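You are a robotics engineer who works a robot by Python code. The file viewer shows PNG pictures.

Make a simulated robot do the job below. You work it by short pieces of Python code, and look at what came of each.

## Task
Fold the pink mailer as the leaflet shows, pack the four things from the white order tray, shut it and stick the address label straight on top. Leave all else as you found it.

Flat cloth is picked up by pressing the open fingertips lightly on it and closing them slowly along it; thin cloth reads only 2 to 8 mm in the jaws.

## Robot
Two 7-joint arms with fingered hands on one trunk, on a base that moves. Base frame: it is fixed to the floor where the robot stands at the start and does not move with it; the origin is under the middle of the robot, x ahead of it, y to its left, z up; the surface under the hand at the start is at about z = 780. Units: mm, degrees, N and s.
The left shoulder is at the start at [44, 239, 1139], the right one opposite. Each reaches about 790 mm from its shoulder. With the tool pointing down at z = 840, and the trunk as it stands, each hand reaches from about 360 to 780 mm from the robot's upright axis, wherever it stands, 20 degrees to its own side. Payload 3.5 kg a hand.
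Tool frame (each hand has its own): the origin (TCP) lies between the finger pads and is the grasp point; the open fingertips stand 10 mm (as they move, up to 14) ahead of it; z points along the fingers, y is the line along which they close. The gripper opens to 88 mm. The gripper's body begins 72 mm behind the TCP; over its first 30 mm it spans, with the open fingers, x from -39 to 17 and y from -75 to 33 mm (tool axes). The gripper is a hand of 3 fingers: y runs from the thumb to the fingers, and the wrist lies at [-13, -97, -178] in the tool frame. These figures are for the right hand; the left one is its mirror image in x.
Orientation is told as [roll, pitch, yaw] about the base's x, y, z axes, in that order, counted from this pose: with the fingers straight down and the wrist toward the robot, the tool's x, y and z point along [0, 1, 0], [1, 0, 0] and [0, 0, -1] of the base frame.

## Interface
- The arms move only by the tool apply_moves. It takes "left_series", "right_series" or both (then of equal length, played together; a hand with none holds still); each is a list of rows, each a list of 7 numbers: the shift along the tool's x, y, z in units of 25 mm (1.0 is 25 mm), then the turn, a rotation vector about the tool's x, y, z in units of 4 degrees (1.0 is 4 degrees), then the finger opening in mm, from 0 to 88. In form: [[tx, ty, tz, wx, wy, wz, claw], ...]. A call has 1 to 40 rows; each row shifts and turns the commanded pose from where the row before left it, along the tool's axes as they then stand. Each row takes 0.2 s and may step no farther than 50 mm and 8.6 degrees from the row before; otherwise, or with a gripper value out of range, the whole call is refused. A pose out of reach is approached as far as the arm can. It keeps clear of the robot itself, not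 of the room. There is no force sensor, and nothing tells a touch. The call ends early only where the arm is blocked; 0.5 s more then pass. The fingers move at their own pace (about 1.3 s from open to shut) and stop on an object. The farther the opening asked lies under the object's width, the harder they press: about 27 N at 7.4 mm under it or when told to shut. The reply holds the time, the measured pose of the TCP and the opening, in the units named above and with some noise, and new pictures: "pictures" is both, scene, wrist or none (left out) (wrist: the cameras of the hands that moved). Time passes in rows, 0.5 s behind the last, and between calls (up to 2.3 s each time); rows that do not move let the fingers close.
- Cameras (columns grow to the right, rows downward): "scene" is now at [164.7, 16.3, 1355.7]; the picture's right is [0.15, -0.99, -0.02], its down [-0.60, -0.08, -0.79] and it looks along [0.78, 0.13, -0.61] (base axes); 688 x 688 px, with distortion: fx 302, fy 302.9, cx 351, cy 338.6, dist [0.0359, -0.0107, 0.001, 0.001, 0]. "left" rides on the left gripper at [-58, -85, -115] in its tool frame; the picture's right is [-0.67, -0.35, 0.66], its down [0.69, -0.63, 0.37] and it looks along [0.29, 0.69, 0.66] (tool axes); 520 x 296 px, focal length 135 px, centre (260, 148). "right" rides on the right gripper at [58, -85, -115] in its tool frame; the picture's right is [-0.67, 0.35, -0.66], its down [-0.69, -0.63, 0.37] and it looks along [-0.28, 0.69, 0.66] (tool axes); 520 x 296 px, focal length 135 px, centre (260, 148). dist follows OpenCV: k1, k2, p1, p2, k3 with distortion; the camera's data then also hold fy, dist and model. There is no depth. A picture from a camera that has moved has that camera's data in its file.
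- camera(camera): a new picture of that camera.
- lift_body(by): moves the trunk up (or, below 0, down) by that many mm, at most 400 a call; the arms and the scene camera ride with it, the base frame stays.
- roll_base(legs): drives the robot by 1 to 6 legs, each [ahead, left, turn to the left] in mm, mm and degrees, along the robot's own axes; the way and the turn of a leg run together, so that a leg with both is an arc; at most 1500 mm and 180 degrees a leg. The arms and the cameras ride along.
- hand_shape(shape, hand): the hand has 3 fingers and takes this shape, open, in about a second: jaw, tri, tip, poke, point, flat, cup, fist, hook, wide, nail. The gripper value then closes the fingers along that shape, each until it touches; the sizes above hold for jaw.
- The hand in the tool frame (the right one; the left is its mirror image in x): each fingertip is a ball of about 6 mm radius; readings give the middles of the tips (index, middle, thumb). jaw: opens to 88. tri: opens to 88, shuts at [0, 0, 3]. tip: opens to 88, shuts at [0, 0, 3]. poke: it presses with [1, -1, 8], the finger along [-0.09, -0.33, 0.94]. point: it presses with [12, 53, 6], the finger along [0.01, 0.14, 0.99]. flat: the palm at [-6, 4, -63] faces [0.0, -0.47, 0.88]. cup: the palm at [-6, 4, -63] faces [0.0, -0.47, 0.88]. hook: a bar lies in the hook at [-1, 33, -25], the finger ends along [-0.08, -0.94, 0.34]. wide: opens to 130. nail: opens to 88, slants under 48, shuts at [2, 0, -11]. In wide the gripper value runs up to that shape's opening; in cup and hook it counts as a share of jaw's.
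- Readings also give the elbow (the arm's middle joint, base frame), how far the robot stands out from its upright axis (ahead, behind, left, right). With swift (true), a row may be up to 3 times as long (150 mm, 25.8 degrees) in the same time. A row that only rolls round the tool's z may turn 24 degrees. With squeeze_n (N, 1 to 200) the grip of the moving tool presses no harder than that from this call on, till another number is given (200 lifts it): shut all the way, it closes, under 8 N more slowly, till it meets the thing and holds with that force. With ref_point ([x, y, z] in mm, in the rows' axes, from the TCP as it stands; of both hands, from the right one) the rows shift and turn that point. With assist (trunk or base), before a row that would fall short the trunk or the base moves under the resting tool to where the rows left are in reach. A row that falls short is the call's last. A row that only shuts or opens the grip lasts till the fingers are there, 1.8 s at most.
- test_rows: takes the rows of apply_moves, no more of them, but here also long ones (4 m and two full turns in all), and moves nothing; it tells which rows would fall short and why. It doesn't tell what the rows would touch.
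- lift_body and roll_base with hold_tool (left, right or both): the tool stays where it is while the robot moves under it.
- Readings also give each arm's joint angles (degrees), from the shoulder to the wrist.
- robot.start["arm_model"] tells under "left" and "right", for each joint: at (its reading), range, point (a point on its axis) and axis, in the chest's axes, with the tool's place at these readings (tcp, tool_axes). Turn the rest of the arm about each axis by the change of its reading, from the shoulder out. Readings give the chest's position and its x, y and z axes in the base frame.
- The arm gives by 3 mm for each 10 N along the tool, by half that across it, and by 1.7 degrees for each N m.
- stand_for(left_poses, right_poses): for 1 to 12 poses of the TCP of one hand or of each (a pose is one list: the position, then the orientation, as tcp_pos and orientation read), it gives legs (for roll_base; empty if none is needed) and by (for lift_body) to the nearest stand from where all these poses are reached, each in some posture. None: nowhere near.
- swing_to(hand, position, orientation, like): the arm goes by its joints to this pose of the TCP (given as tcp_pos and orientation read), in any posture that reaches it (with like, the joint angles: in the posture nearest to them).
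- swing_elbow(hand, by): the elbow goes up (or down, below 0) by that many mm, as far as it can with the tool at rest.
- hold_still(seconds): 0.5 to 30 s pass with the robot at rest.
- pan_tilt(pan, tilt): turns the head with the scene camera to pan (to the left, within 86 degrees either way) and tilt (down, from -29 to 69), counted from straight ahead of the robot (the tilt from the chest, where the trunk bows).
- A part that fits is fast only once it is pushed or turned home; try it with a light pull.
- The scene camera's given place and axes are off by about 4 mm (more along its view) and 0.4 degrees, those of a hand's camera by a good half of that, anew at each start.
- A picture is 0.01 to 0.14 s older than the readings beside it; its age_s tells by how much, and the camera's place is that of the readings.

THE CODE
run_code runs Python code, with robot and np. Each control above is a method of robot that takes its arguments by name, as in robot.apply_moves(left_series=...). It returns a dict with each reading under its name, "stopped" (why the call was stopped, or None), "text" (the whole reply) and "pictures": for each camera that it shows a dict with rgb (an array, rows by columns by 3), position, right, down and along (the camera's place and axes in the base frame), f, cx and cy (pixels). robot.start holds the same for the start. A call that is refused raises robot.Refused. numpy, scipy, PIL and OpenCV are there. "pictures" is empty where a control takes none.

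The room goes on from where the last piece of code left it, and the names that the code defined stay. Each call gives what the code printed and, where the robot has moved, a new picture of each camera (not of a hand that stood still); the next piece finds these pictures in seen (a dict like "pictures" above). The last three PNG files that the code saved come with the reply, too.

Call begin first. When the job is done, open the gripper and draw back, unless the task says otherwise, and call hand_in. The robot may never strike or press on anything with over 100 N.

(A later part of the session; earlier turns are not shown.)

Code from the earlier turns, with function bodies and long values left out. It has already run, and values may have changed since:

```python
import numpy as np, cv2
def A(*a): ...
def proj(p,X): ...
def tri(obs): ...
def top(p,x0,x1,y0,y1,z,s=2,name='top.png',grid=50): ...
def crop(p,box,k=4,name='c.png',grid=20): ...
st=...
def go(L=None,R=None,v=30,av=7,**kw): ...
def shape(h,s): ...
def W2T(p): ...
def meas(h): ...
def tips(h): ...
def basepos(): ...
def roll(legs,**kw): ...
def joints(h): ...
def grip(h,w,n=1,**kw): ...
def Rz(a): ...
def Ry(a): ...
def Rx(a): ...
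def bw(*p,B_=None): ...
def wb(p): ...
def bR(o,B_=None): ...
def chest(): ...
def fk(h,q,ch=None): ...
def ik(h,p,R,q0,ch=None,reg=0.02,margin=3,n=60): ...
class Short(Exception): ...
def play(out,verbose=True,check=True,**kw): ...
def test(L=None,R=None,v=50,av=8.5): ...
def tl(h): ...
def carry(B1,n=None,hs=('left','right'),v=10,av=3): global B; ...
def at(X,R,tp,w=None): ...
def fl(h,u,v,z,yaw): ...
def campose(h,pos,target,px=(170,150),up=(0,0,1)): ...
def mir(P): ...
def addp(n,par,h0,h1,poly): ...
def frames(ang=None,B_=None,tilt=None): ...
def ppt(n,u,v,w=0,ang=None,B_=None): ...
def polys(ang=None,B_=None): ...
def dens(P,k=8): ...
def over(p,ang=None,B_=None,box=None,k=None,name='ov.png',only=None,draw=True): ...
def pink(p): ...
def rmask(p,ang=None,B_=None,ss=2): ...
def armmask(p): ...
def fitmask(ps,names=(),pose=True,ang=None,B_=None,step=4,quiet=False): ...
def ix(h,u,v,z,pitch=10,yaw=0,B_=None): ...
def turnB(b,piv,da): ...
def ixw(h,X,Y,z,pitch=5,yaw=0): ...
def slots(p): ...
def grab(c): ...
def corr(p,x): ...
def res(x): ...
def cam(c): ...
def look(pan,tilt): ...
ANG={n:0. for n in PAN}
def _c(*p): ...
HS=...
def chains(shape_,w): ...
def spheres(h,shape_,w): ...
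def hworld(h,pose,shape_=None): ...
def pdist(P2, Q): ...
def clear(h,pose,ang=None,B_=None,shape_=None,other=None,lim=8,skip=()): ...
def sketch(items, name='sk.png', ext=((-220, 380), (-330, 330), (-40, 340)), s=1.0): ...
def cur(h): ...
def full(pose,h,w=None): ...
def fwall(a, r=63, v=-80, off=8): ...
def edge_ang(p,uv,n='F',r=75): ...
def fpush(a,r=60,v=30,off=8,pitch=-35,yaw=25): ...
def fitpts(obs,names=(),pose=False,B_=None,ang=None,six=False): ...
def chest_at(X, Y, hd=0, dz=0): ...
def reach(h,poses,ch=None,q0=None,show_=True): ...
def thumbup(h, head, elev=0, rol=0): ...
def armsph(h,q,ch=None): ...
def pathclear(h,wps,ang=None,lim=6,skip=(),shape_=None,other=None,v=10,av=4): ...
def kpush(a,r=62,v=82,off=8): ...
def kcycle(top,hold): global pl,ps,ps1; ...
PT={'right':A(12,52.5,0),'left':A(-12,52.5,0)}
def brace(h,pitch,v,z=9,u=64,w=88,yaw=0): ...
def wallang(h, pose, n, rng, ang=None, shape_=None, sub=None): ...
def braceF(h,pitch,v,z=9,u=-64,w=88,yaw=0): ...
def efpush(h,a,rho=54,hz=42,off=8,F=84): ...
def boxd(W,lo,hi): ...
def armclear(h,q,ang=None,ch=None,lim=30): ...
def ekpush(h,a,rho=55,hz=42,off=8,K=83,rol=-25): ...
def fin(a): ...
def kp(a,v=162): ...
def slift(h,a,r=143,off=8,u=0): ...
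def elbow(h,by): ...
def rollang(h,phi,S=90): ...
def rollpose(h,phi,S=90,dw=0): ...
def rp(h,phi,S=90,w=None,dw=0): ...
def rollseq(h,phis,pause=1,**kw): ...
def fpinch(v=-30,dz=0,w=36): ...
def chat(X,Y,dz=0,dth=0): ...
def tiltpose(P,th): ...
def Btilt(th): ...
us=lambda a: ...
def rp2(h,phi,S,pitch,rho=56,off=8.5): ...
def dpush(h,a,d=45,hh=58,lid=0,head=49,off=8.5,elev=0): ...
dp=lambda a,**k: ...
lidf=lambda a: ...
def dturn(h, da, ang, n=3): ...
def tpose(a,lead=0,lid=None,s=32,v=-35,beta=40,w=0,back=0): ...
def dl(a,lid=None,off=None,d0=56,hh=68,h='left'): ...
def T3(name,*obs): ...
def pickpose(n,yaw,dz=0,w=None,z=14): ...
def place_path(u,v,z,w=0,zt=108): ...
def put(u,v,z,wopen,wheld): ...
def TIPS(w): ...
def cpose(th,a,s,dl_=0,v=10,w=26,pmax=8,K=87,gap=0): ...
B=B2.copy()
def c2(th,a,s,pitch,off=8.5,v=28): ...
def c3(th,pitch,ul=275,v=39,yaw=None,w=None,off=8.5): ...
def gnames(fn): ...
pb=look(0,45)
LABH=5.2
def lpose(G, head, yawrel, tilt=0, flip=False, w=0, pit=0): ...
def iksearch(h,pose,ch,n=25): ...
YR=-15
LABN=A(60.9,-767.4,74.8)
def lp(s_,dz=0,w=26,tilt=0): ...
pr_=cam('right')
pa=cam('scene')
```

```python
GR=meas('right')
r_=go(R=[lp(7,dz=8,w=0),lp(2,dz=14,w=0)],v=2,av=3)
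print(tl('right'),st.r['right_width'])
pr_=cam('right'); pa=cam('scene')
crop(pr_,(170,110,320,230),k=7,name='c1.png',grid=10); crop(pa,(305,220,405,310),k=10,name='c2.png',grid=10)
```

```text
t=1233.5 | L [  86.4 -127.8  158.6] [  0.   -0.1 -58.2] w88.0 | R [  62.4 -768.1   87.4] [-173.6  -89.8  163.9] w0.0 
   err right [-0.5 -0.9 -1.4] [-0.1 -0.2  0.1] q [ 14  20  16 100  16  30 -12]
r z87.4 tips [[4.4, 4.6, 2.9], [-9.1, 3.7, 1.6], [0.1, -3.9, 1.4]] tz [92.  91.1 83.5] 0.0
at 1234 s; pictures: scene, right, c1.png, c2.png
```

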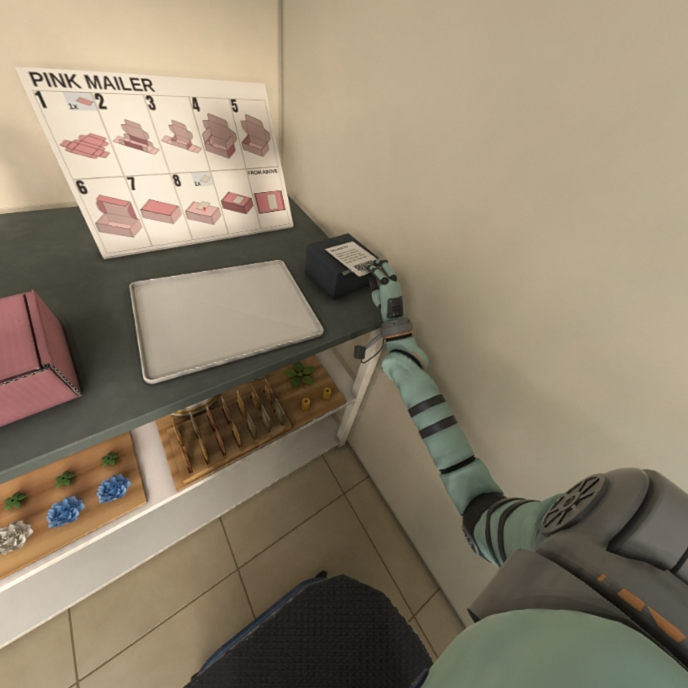

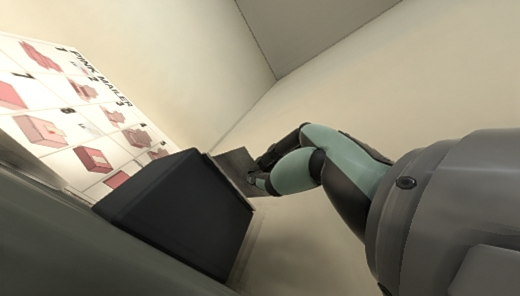

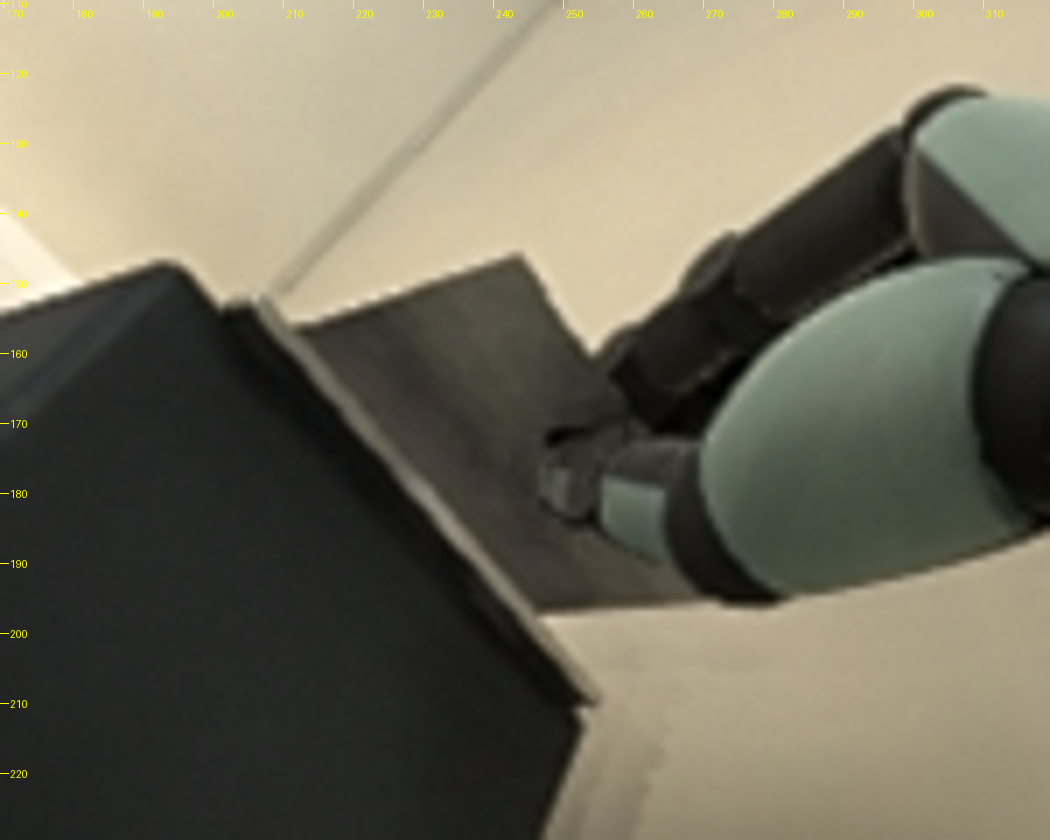

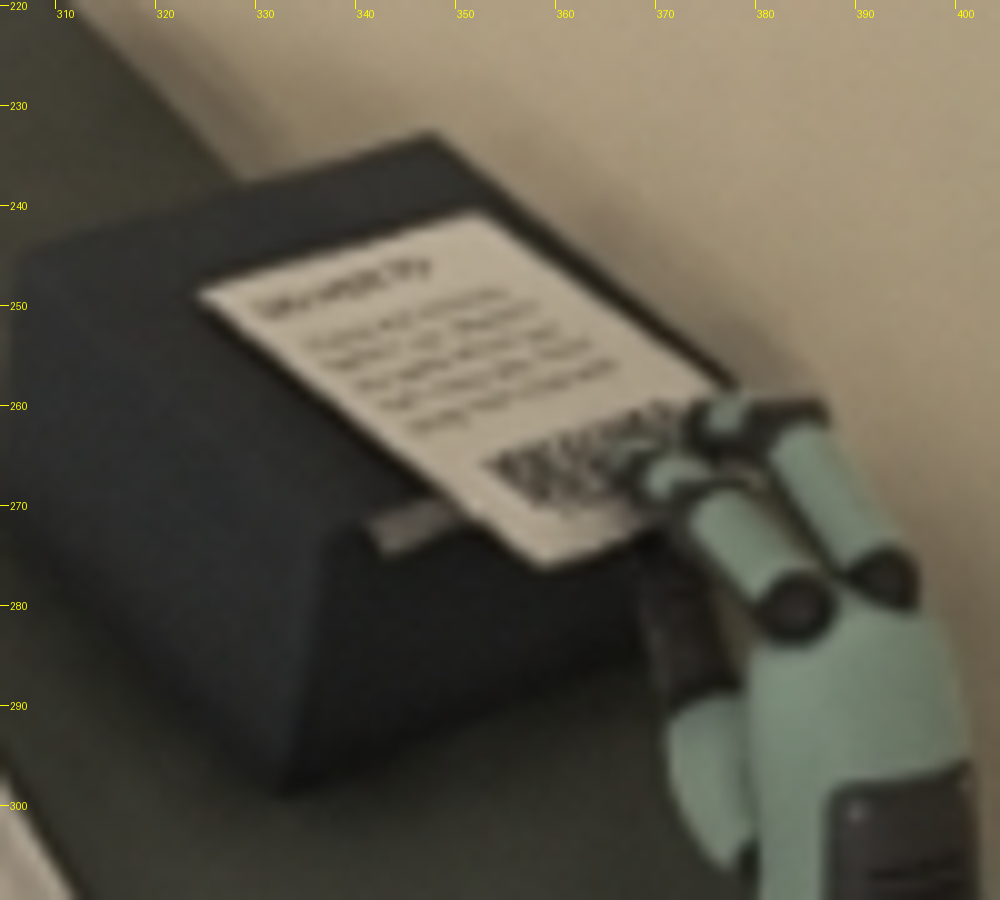

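```python
r_=go(R=[lp(-5,dz=45,w=0)],v=6,av=3)
PH=lpose(A(40,-720,165),LABH,YR,0,False,0)
r_=go(R=[PH],v=10,av=3)
print(tl('right'),st.r['right_width'],st.r['stands out'])
pr_=cam('right'); pa=cam('scene')
crop(pr_,(150,110,320,240),k=6,name='c1.png',grid=10); crop(pa,(295,190,405,300),k=9,name='c2.png',grid=10)
```

```text
t=1235.1 | L [  86.4 -127.8  158.6] [  0.   -0.1 -58.2] w88.0 | R [  56.4 -770.1  118.5] [172.3 -89.8 178.1] w0.0 
   err right [ 0.5 -2.2 -1.3] [-0.  -0.2  0.1] q [ 14  20  19 106  19  23 -11]
t=1236.8 | L [  86.4 -127.4  158.5] [  0.   -0.1 -58.2] w88.0 | R [  40.4 -721.3  163.6] [ -9.8 -90.    0. ] w0.0 
   err right [ 0.4 -1.3 -1.4] [-0. -0. -0.] q [ 15  12  19 120  21   8 -13]
r z163.6 tips [[4.4, 4.6, 2.9], [-9.1, 5.4, 3.1], [1.0, -3.4, 2.6]] tz [168.2 169.  160.2] 0.0 [651.0, 263.0, 470.0, 395.0]
at 1237 s; pictures: scene, right, c1.png, c2.png
```

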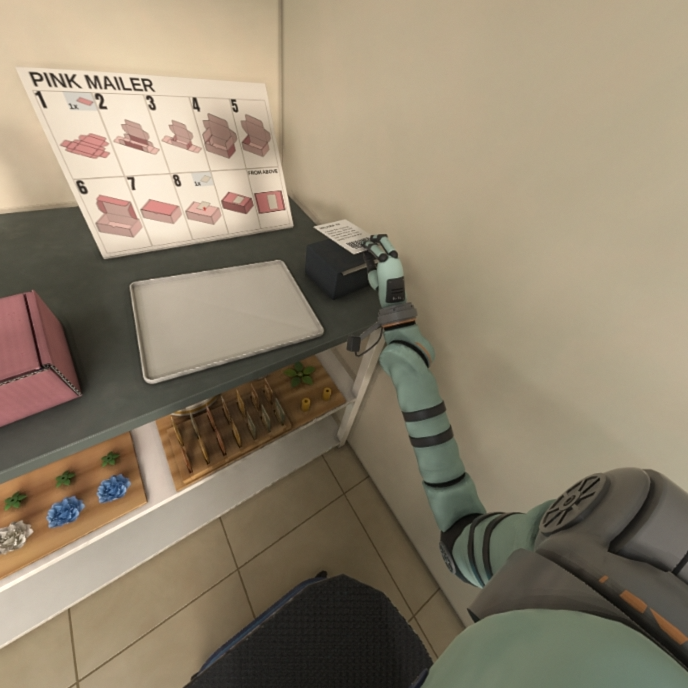

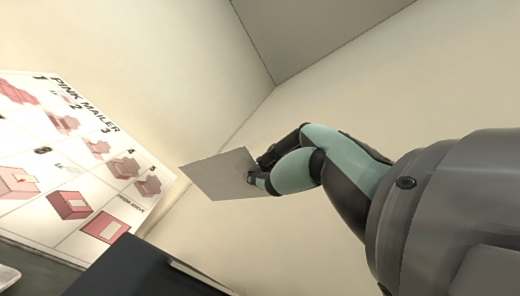

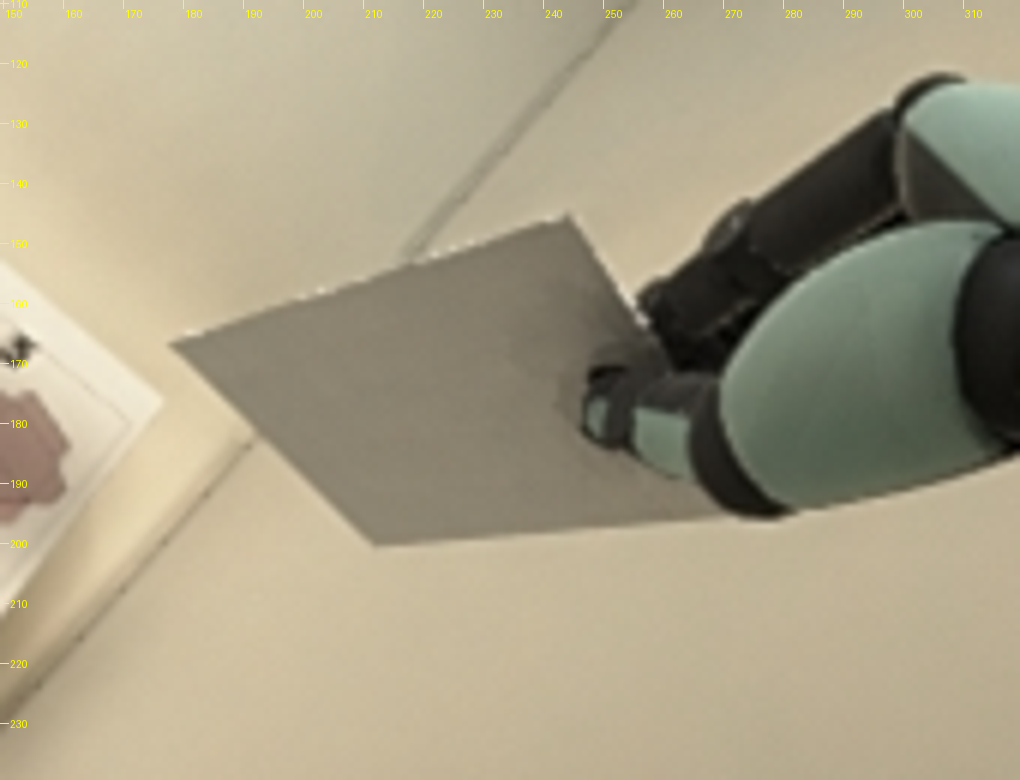

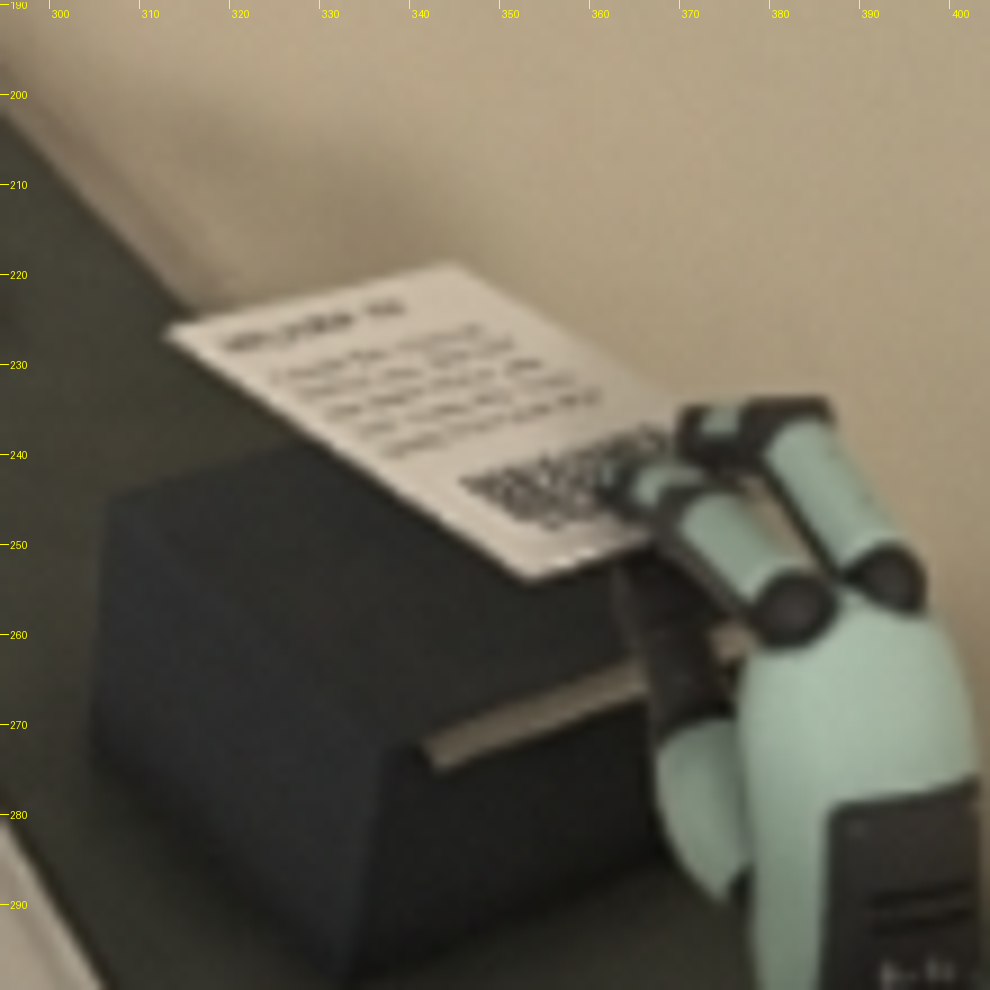

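```python
from scipy.optimize import least_squares
from scipy.spatial.transform import Rotation as Rot_
LC={'NL':A(-57,38,0),'NR':A(-57,-38,0),'FL':A(57,38,0),'FR':A(57,-38,0)}
def fitlabel(obs,c0,R0i):
    def f(x):
        R_=Rot_.from_rotvec(x[3:]).as_matrix()@R0i
        return np.concatenate([A(proj(p_,x[:3]+R_@LC[n_]))-A(uv) for p_,n_,uv in obs])
    s_=least_squares(f,np.r_[c0,0,0,0],x_scale=[1,1,1,.01,.01,.01])
    R_=Rot_.from_rotvec(s_.x[3:]).as_matrix()@R0i
    print('centre',s_.x[:3],'ypr',Rot_.from_matrix(R_).as_euler('ZYX',degrees=True),'res',np.round(s_.fun,1))
    return s_.x[:3],R_
obs_=[(pr_,'NL',(244,145)),(pa,'NL',(353.3,254)),(pr_,'FL',(177.5,166.5)),(pa,'FL',(312.8,226.5)),(pr_,'FR',(211.8,200.5)),(pa,'FR',(344.6,218.8))]
cL,RL=fitlabel(obs_,A(88,-716,163),Rz(5))
pm,Rm=meas('right')
LT=(Rm.T@(cL-pm),Rm.T@RL); print(LT)
crop(pa,(170,160,300,235),k=8,name='c1.png',grid=10)
crop(pr_,(0,150,170,260),k=6,name='c2.png',grid=20)
```

```text
centre [  86.4 -716.8  157.1] ypr [5.6 6.4 1.1] res [ 0.2  0.2 -0.3 -0.1 -0.5 -0.3  0.1 -0.2  0.2  0.   0.4  0.1]
(array([12.3, -6.5, 44.6]), array([[ 0.3,  1. ,  0. ],
       [-0.1,  0. ,  1. ],
       [ 1. , -0.3,  0.1]]))
at 1237 s; pictures: c1.png, c2.png
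```

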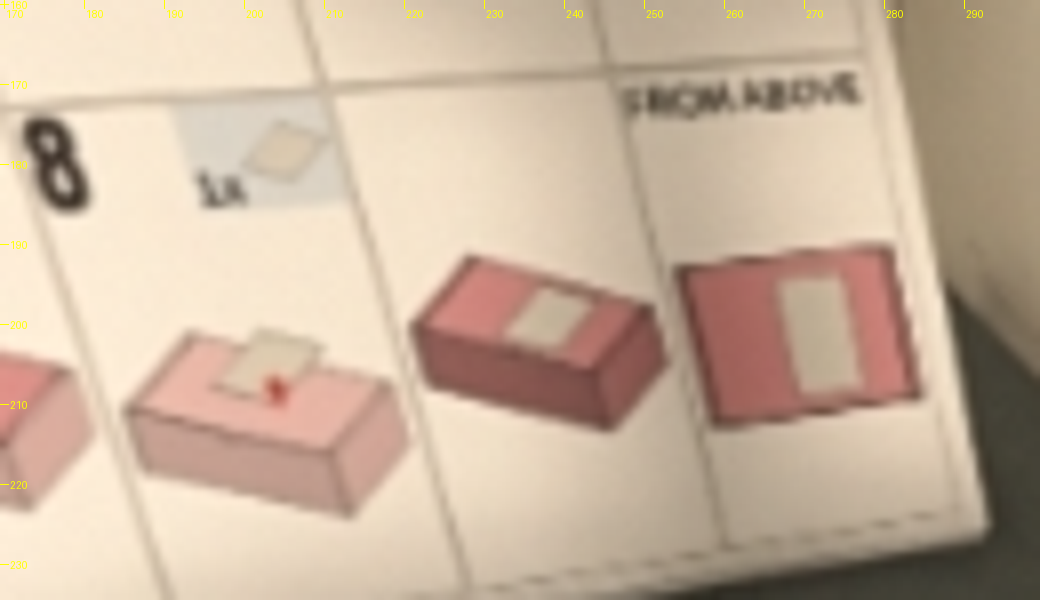

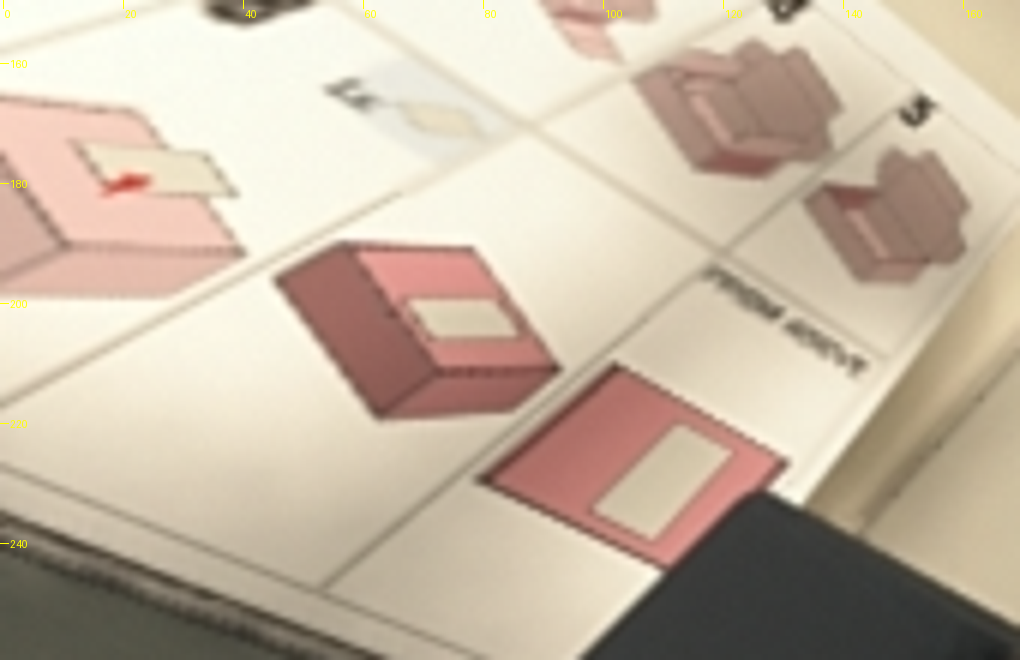

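```python
import cv2
src=np.float32([(675,266),(890,243),(922,398),(714,431)]); dst=np.float32([(78,122.5),(78,-122.5),(-78,-122.5),(-78,122.5)])
Hm=cv2.getPerspectiveTransform(src,dst)
lab_=cv2.perspectiveTransform(np.float32([[(776,279),(843,272),(866,390),(800,399)]]),Hm)[0]; print(lab_,lab_.mean(0))
ZL=78.0
def lplace(uc,vc,tau,dz=0,w=0,head=0):
    # label pose with its far edge dz above the lid, where it will lie once flat
    far=bw(uc+57,vc,ZL+dz); RL_=Rz(B[2]+head)@Ry(tau); c_=far-RL_@A(57,0,0)
    Rh=RL_@LT[1].T
    return (c_-Rh@LT[0],Rh,w)
print(PT)
POKE=A(-1,-1,2.5)
def lpress(u,v,z,pitch=-35,yaw=-50): return at(bw(u,v,z),bR([0,pitch,yaw]),POKE,0)
print(HS[('poke',0)])
for Xb,Yb in [(-430,0),(-430,60),(-470,30),(-400,30)]:
    ch_=chat(Xb,Yb); print(Xb,Yb)
    reach('right',[lplace(0,-20,18,60),lplace(0,-20,18,0)],ch_)
    reach('left',[lpress(50,-20,140),lpress(50,-20,86),lpress(-45,-45,86)],ch_)
print(clear('right',lplace(0,-20,18,0),lim=20),clear('right',lplace(0,-20,18,0,14),lim=20))
print(clear('left',lpress(50,-20,87),shape_='poke',lim=25))
```

```text
[[ 55.8  17.4]
 [ 55.2 -60.2]
 [-61.5 -57.6]
 [-60.4  20.5]] [ -2.7 -20. ]
{'right': array([12. , 52.5,  0. ]), 'left': array([-12. ,  52.5,   0. ])}
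{'i': array([[  5.,  25., -70.],
       [  3.,  16., -32.],
       [  2.,   9., -11.],
       [  1.,   5.,   4.]]), 'm': array([[-11.,  27., -72.],
       [ -9.,  28., -29.],
       [ -8.,   4., -29.],
       [ -8.,  -3., -38.]]), 't': array([[  0., -23., -82.],
       [  5., -34., -46.],
       [  8., -15., -26.],
       [ 10.,   3., -32.]])}
-430 0
   r [  9 -20 -12 134 -54 -13  26] e0 elbow [-351. -132.  -36.] wrist [ -55. -148.  135.]
   r [   5  -10  -15  126 -103  -20   86] e0 elbow [-369. -184.  -50.] wrist [ -55. -148.   75.]
   l [ 67  -2 -20  89  41 -69  21] e0 elbow [-90. 154.  65.] wrist [103. -56. 216.]
   l [ 61  -2 -23  87  37 -61  16] e0 elbow [-108.  164.   42.] wrist [103. -56. 162.]
   l [ 50  -9 -31 103  26 -71  25] e0 elbow [-165.  138.    6.] wrist [  9. -84. 162.]
-430 60
   r [ 11 -20   2 137   6 -14 -26] e0 elbow [-341.  -78.  -39.] wrist [ -55. -148.  135.]
   r [  4 -16   0 129   5   2 -28] e0 elbow [-372.  -98.  -43.] wrist [ -55. -148.   75.]
   l [ 73  -7 -24  78  34 -62  24] e0 elbow [-84. 181.  91.] wrist [103. -56. 216.]
   l [ 68  -7 -27  76  30 -54  21] e0 elbow [-98. 190.  68.] wrist [103. -56. 162.]
   l [ 56 -15 -34  91  19 -66  30] e0 elbow [-153.  166.   30.] wrist [  9. -84. 162.]
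-470 30
   r [ 18 -20   0 129 -22 -12  -2] e0 elbow [-348. -103.  -37.] wrist [ -55. -148.  135.]
   r [ 12 -20   1 121  12   4 -41] e0 elbow [-375. -107.  -39.] wrist [ -55. -148.   75.]
   l [ 75  -5 -18  73  40 -60  15] e0 elbow [-113.  162.   99.] wrist [103. -56. 216.]
   l [ 70  -5 -21  71  37 -52  11] e0 elbow [-126.  168.   77.] wrist [103. -56. 162.]
   l [ 57 -12 -27  89  25 -64  21] e0 elbow [-183.  146.   32.] wrist [  9. -84. 162.]
-400 30
   r [  2 -20 -10 141 -25 -11  -1] e0 elbow [-350. -105.  -34.] wrist [ -55. -148.  135.]
   r [ -4 -20  -8 132  -4   6 -27] e0 elbow [-378. -106.  -28.] wrist [ -55. -148.   75.]
   l [ 67  -5 -25  92  35 -71  28] e0 elbow [-66. 172.  63.] wrist [103. -56. 216.]
   l [ 61  -3 -29  89  31 -62  25] e0 elbow [-83. 184.  40.] wrist [103. -56. 162.]
   l [ 50 -11 -37 103  20 -72  33] e0 elbow [-139.  157.    9.] wrist [  9. -84. 162.]
{'F': ('t1', 14), 'lid': ('t2', 17), 'tuck': ('t1', 18)} {'F': ('t1', 10), 'lid': ('t2', 11), 'tuck': ('t2', 12)}
{'K': ('i3', 21), 'lid': ('i3', 4)}
at 1237 s; pictures: none, as the robot has not moved
```

```python
look(-25,40)
bp_=basepos()
r_=roll([[0,40-bp_[1],0],[-445-bp_[0],0,0]]); print(basepos())
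shape('left','poke'); st.w['left']=0
print(st.r['left_fingertips'], st.r['left_width'])
pa=cam('scene'); pr_=cam('right')
```

```text
t=1241.6 | L [155.7 261.4 159.1] [  0.1  -0.2 -58.5] w88.0 | R [ 109.4 -334.4  163.5] [-178.2  -89.8  168.3] w0.0 
base [-447.7   35.6   -0.1]
[-447.7   35.6   -0.1]
[[-2.3, 3.2, 3.9], [7.7, -3.3, -35.9], [-9.8, 2.7, -31.1]] 0.4
at 1243 s; pictures: scene, right, left
```

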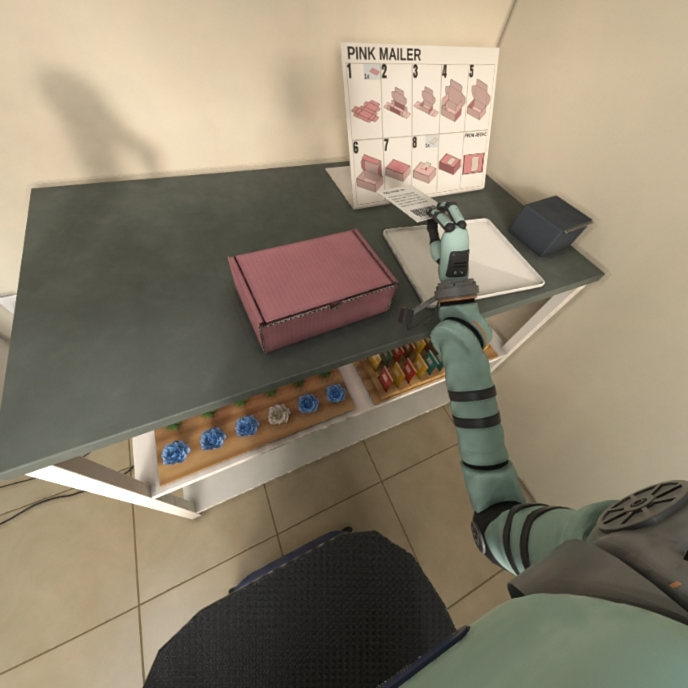

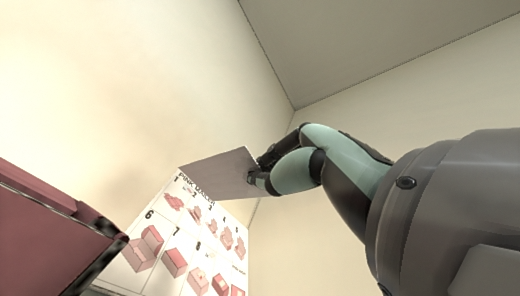

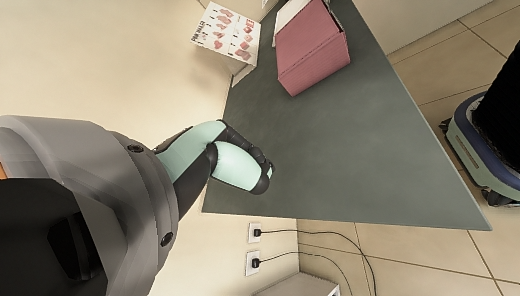

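```python
pa=look(-20,38)
top(pa,20,240,-300,20,77,s=4,name='t1.png',grid=20)
top(pb,20,240,-300,20,77,s=4,name='t2.png',grid=20)
```

```text
at 1244 s; pictures: scene, t1.png, t2.png
```

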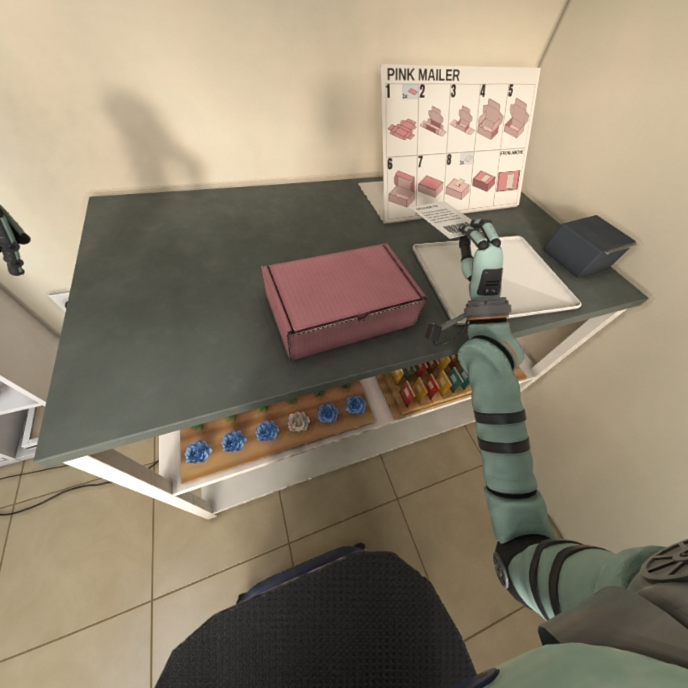

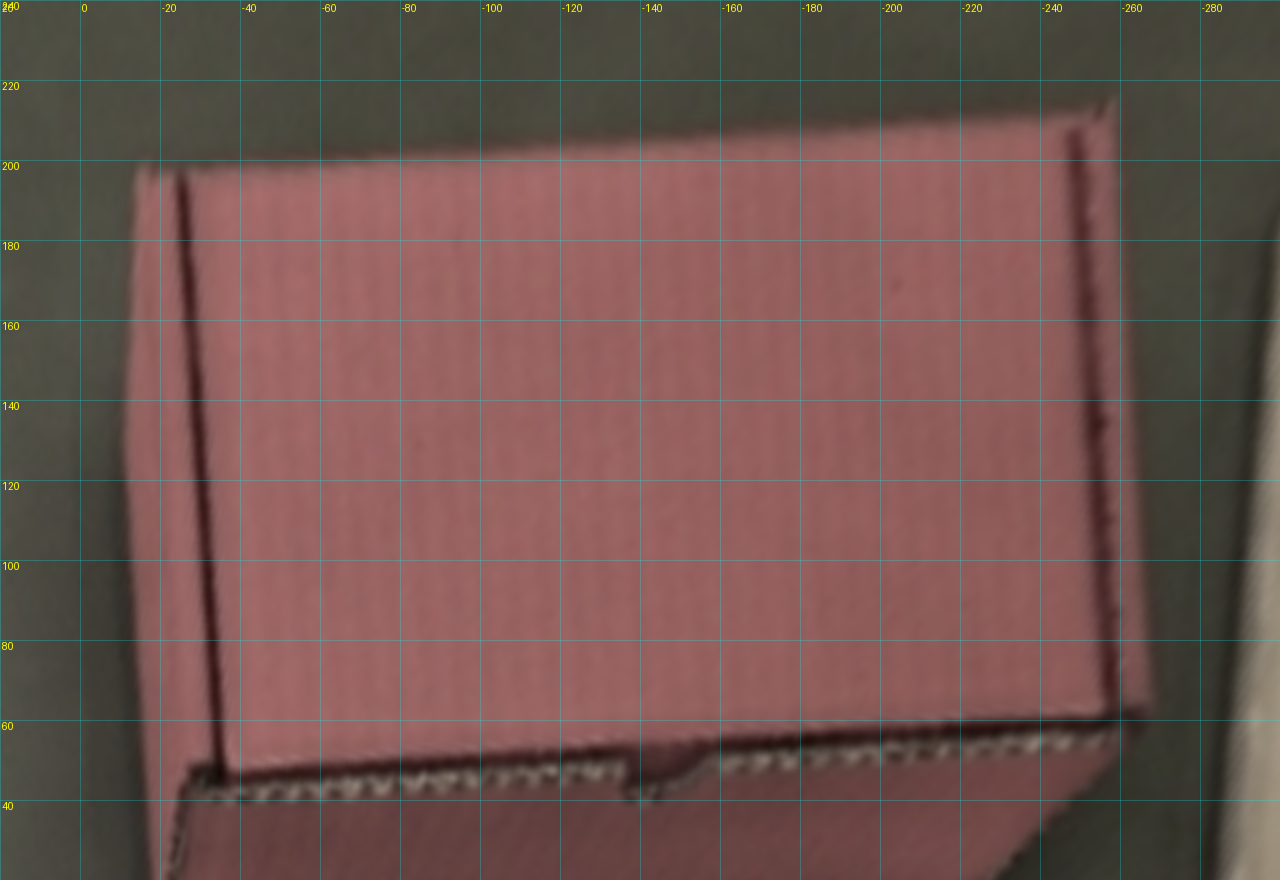

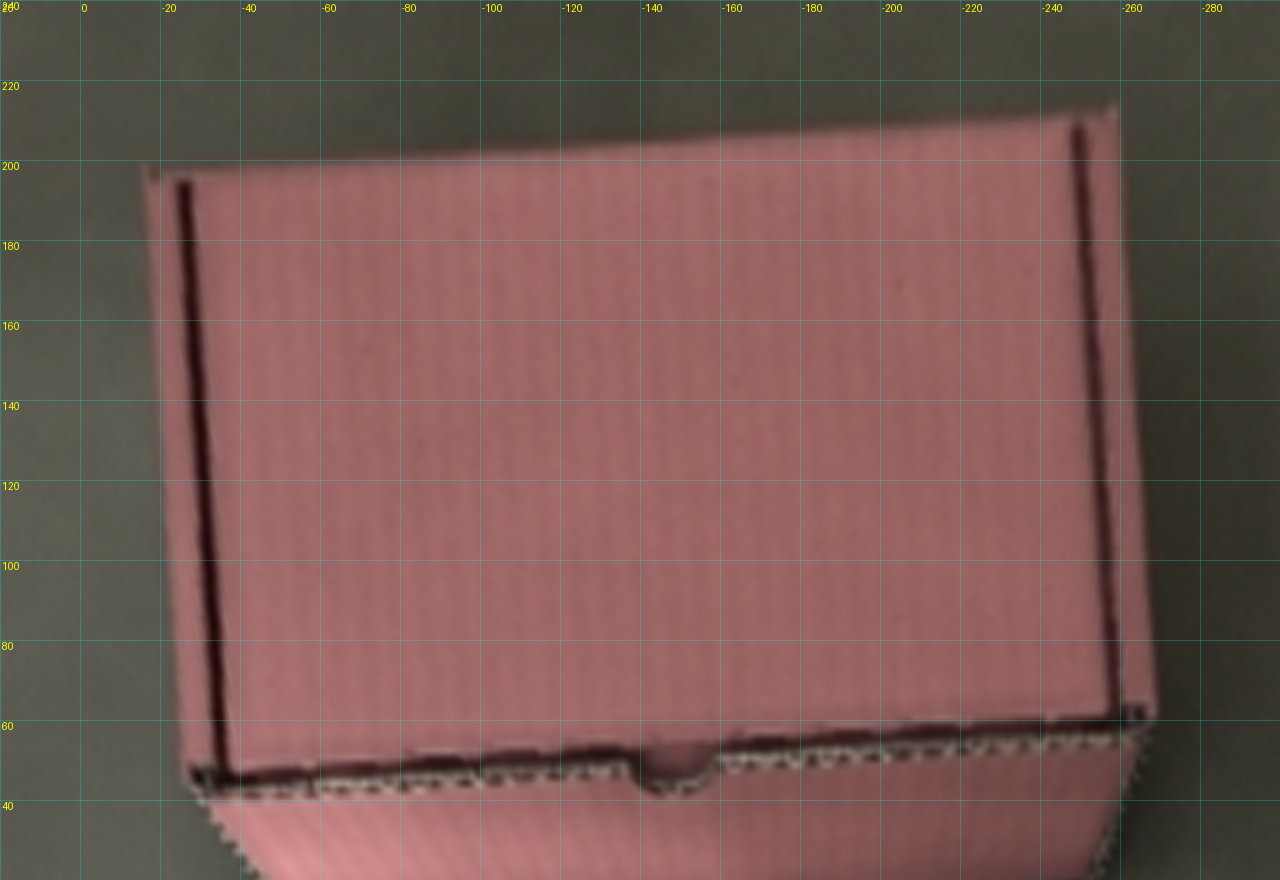

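```python
B[:]=[129.3,-142.3,3.6]; ANG.update({'lid':90,'tuck':91,'K':90,'F':88})
UC,VC=-2.0,-20.0
w1=lplace(UC,VC-70,12,65); w2=lplace(UC,VC,17,45); w3=lplace(UC,VC,17,25)
print(pathclear('right',[w1,w2,w3]))
r_=go(R=[w1,w2],v=12,av=2)
print(W2T(A(st.r['right_elbow'])))
r_=go(R=[w3],v=6,av=2)
```

```text
{}
t=1248.8 | L [157.2 261.3 158.5] [  0.   -0.2 -58.5] w0.4 | R [  87.5 -163.4  154. ] [-21.2 -79.3   9.8] w0.0 
   err right [ 0.6  1.6 -0.6] [-0.1  0.   0.2] q [  15   14  -17  132   97   41 -129]
[-322.6 -264.1  -52.1]
t=1250.0 | L [157.3 261.4 158.4] [  0.   -0.2 -58.5] w0.4 | R [  85.9 -164.1  134.6] [-21.2 -79.3   9.8] w0.0 
   err right [-1.   0.9  0. ] [-0.1  0.   0.3] q [  13   14  -17  130   90   39 -121]
at 1250 s; pictures: scene, right
```

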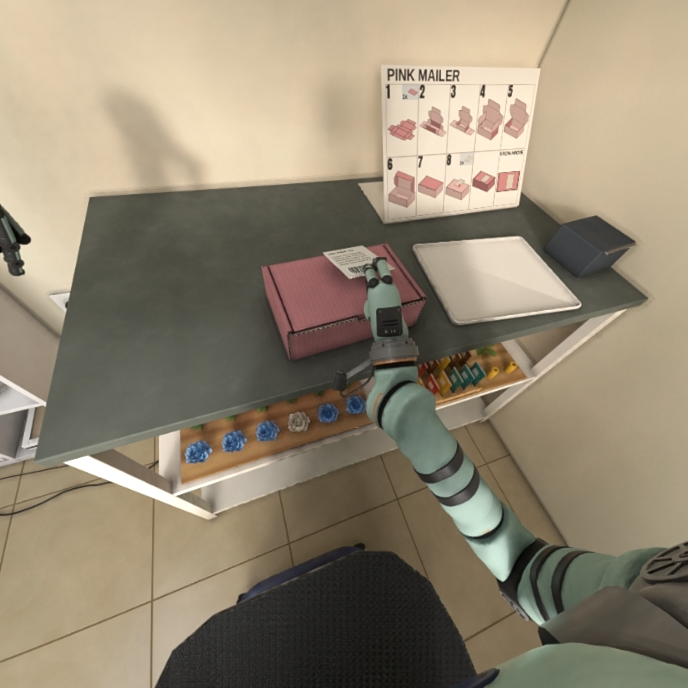

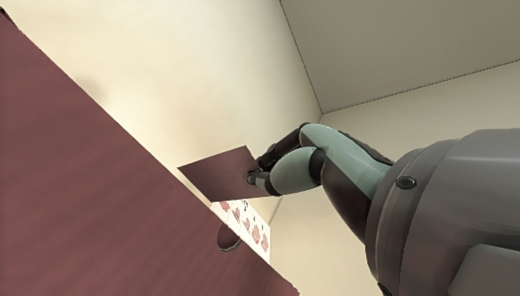

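```python
POKE=A(-2,3,3.8)
def lpress(u,v,z,pitch=-30,yaw=-62): return at(bw(u,v,z),bR([0,pitch,yaw]),POKE,0)
def hhd(Lp,Rp,ls='poke',rs='jaw'):
    a=hworld('left',Lp,ls); b=hworld('right',Rp,rs)
    a=a[0] if isinstance(a,tuple) else a; b=b[0] if isinstance(b,tuple) else b
    d=np.linalg.norm(a[:,None,:3]-b[None,:,:3],axis=2)-a[:,None,3]-b[None,:,3]
    return round(float(d.min()))
wl=[lpress(45,150,160),lpress(48,45,135),lpress(48,VC,125),lpress(48,VC,87)]
reach('left',wl)
print([hhd(w_,lplace(UC,VC,17,0)) for w_ in wl],[hhd(w_,lplace(UC,VC,17,25)) for w_ in wl])
print(pathclear('left',wl,shape_='poke'), test(L=wl)['text'][:60])
```

```text
l [ 64  11  -5  99  76 -92  11] e0 elbow [-92. 268.  63.] wrist [111. 126. 246.]
   l [ 68   0 -11  86  60 -79   6] e0 elbow [-94. 201.  74.] wrist [120.  21. 221.]
   l [ 74  -6 -13  74  53 -70   4] e0 elbow [-93. 163.  94.] wrist [125. -44. 211.]
   l [ 70  -7 -15  72  52 -65  -1] e0 elbow [-104.  167.   77.] wrist [125. -44. 173.]
[179, 96, 62, 54] [175, 93, 56, 56]
['every row is in reach']
{'lid': ('46/47', ('i3', 3))} every row is in reach
left fingertips at the last pose, as n
at 1250 s; pictures: scene
```

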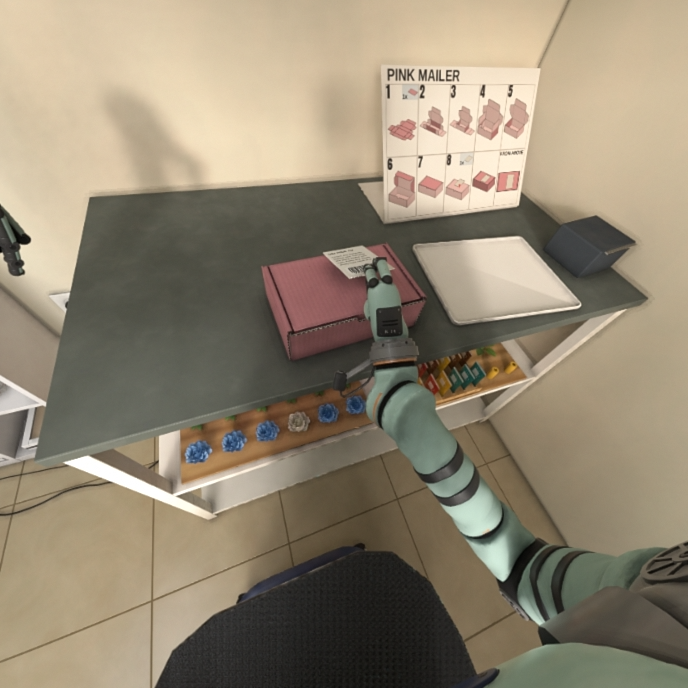

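```python
r_=go(L=wl[:2],v=20)
r_=go(R=[lplace(UC,VC,17,8)],v=4,av=2)
pa=cam('scene'); pr_=cam('right'); pl_=cam('left')
pm,Rm=meas('right'); cL=pm+Rm@LT[0]; RL=Rm@LT[1]
for n_ in LC: print(n_,wb(cL+RL@LC[n_]),proj(pa,cL+RL@LC[n_]),proj(pl_,cL+RL@LC[n_]),proj(pr_,cL+RL@LC[n_]))
crop(pa,(300,230,410,310),k=10,name='c1.png',grid=10); crop(pl_,(200,40,380,190),k=6,name='c2.png',grid=10)
```

```text
t=1254.8 | L [177.4 -88.5 136. ] [  0.2 -29.9 -58.4] w0.4 | R [  87.6 -164.5  135. ] [-20.8 -79.3   9.3] w0.0 
   err left [ 3.7  1.  -0.8] [ 0.2 -0.1  0. ] q [ 73  12 -26  86  65 -68  14]
t=1256.2 | L [177.4 -88.5 136.1] [  0.2 -29.9 -58.4] w0.4 | R [  88.1 -164.8  117.8] [-20.9 -79.3   9.3] w0.0 
   err right [1.2 0.2 0.2] [-0.   0.   0.1] q [  12   14  -18  128   85   39 -114]
NL [-52.9  18.1 119.5] [348.  286.6] [372.8 110.7] [243.5 147.1]
NR [-52.8 -57.9 119.5] [392.6 276.3] [357.7  81.8] [276.6 197.1]
FL [56.1 18.2 86.1] [322.5 258. ] [296.8 175.3] [176.6 167.4]
FR [ 56.2 -57.8  86.1] [361.6 250.4] [303.1 142.3] [211.5 201.6]
at 1256 s; pictures: scene, right, left, c1.png, c2.png
```

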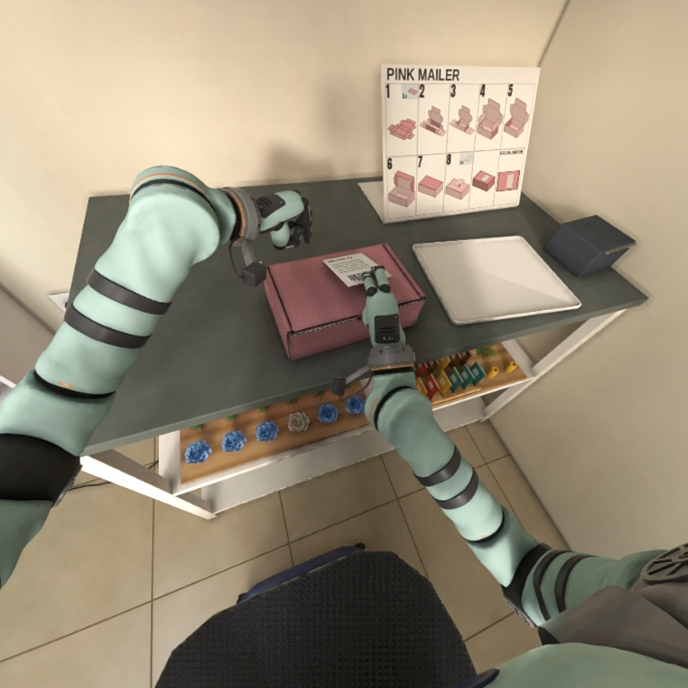

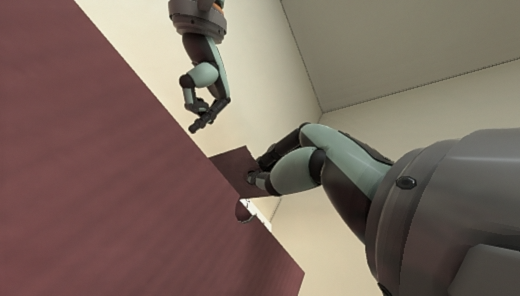

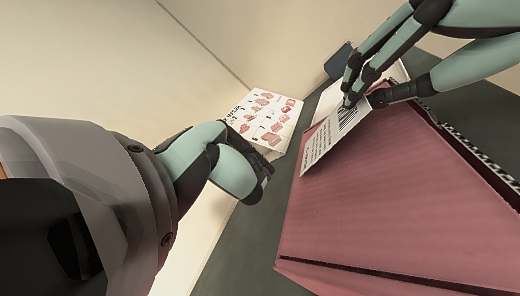

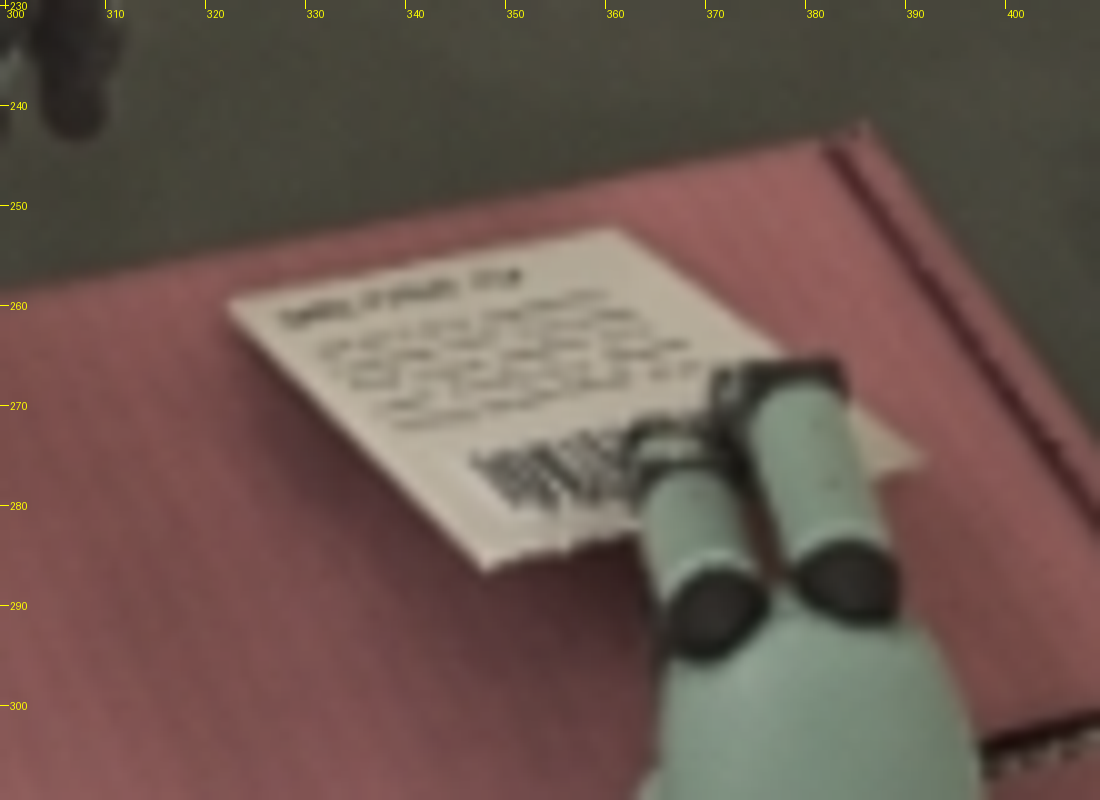

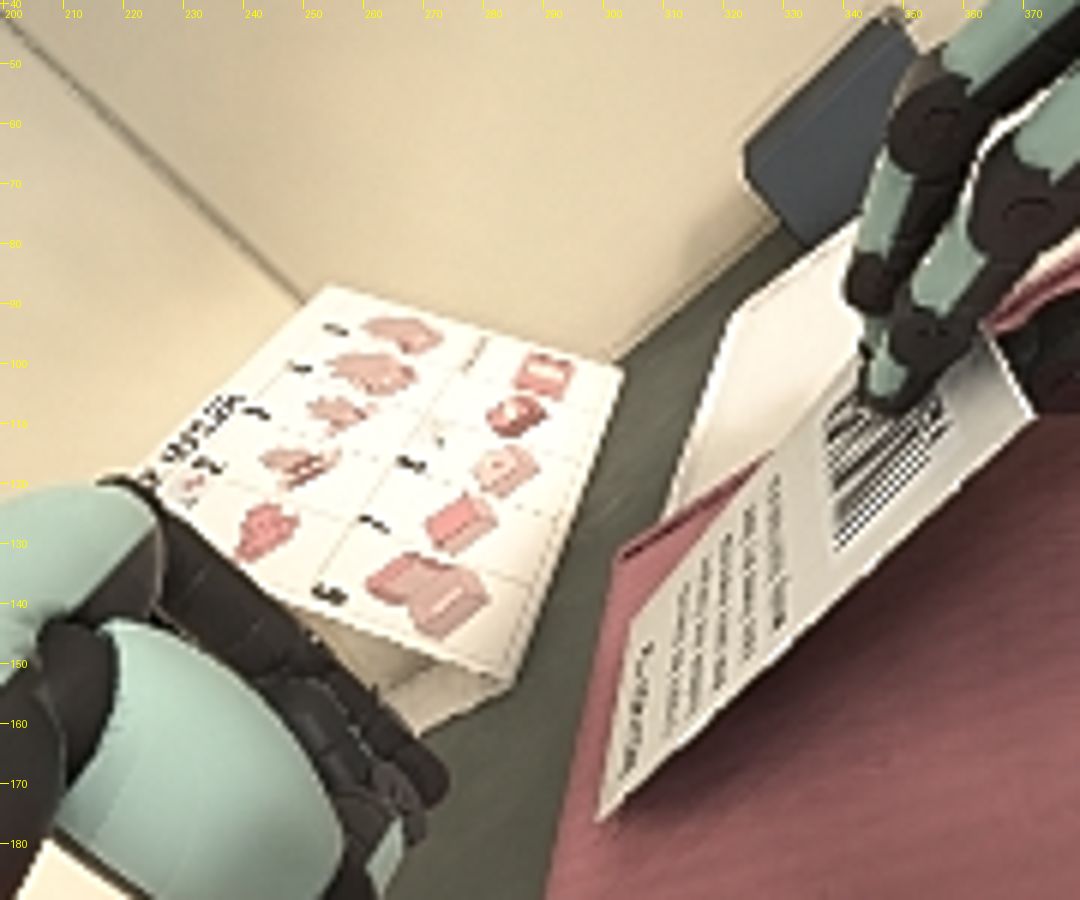

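```python
obs_=[(pa,'NL',(348,286.7)),(pa,'NR',(392.6,275.6)),(pa,'FL',(322,259.7)),(pa,'FR',(360.7,252.2)),(pl_,'NL',(372.3,109.3)),(pl_,'FL',(298.8,176.6)),(pl_,'FR',(304.5,143.5))]
cL,RL=fitlabel(obs_,cL,RL)
for n_ in LC: print(n_,wb(cL+RL@LC[n_]))
T3('boxBR',(pa,(386,241.7)),(pl_,(301.8,131)))
print(wb(tri([(pa,(386,241.7)),(pl_,(301.8,131))])[0]) if isinstance(tri([(pa,(386,241.7)),(pl_,(301.8,131))]),tuple) else wb(tri([(pa,(386,241.7)),(pl_,(301.8,131))])))
```

```text
centre [ 131.6 -161.3  102.1] ypr [ 4.3 19.   0.3] res [ 0.1 -0.5 -0.1  0.1  0.1  0.1  0.2 -0.1  0.2  0.1 -0.1  0.2 -0.   0.1]
NL [-53.2  18.2 120.8]
NR [-52.4 -57.8 120.5]
FL [54.5 19.5 83.7]
FR [ 55.4 -56.5  83.4]
boxBR [ 211.1 -256.7   79.7] res 0.0
[  74.5 -119.3   79.7]
at 1256 s; pictures: none, as the robot has not moved
```

```python
pm,Rm=meas('right'); LT=(Rm.T@(cL-pm),Rm.T@RL)
r_=go(R=[lplace(UC,VC,18.5,4)],v=2,av=1)
r_=go(R=[lplace(UC,VC,18.5,-2)],v=2,av=1)
r_=go(L=[lpress(45,VC,118),lpress(45,VC,98)],v=8)
print(wb(tips('left')[0]))
pa=cam('scene'); pl_=cam('left')
crop(pa,(300,230,410,310),k=10,name='c1.png',grid=10); crop(pl_,(220,70,400,230),k=6,name='c2.png',grid=10)
```

```text
t=1256.9 | L [177.4 -88.5 136.1] [  0.2 -29.9 -58.4] w0.4 | R [  88.3 -165.   114.2] [-22.  -79.7   9.8] w0.0 
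   err right [ 0.5  0.1 -1.2] [0.1 0.1 0. ] q [  12   14  -18  127   82   39 -113]
t=1257.9 | L [177.4 -88.5 136.1] [  0.2 -29.9 -58.4] w0.4 | R [  87.4 -164.7  109.8] [-21.9 -79.7  10. ] w0.0 
   err right [-0.5  0.5  0.4] [0.1 0.1 0.2] q [  12   14  -18  126   80   40 -110]
t=1260.6 | L [ 177.2 -154.7   97.6] [  0.2 -29.9 -58.4] w0.4 | R [  87.6 -164.3  110. ] [-21.9 -79.7  10. ] w0.0 
   err left [ 2.4 -0.2 -2.2] [ 0.2 -0.1  0. ] q [ 81  13 -44  74  60 -48  19]
[ 45.5 -16.4  95.9]
at 1261 s; pictures: scene, right, left, c1.png, c2.png
```

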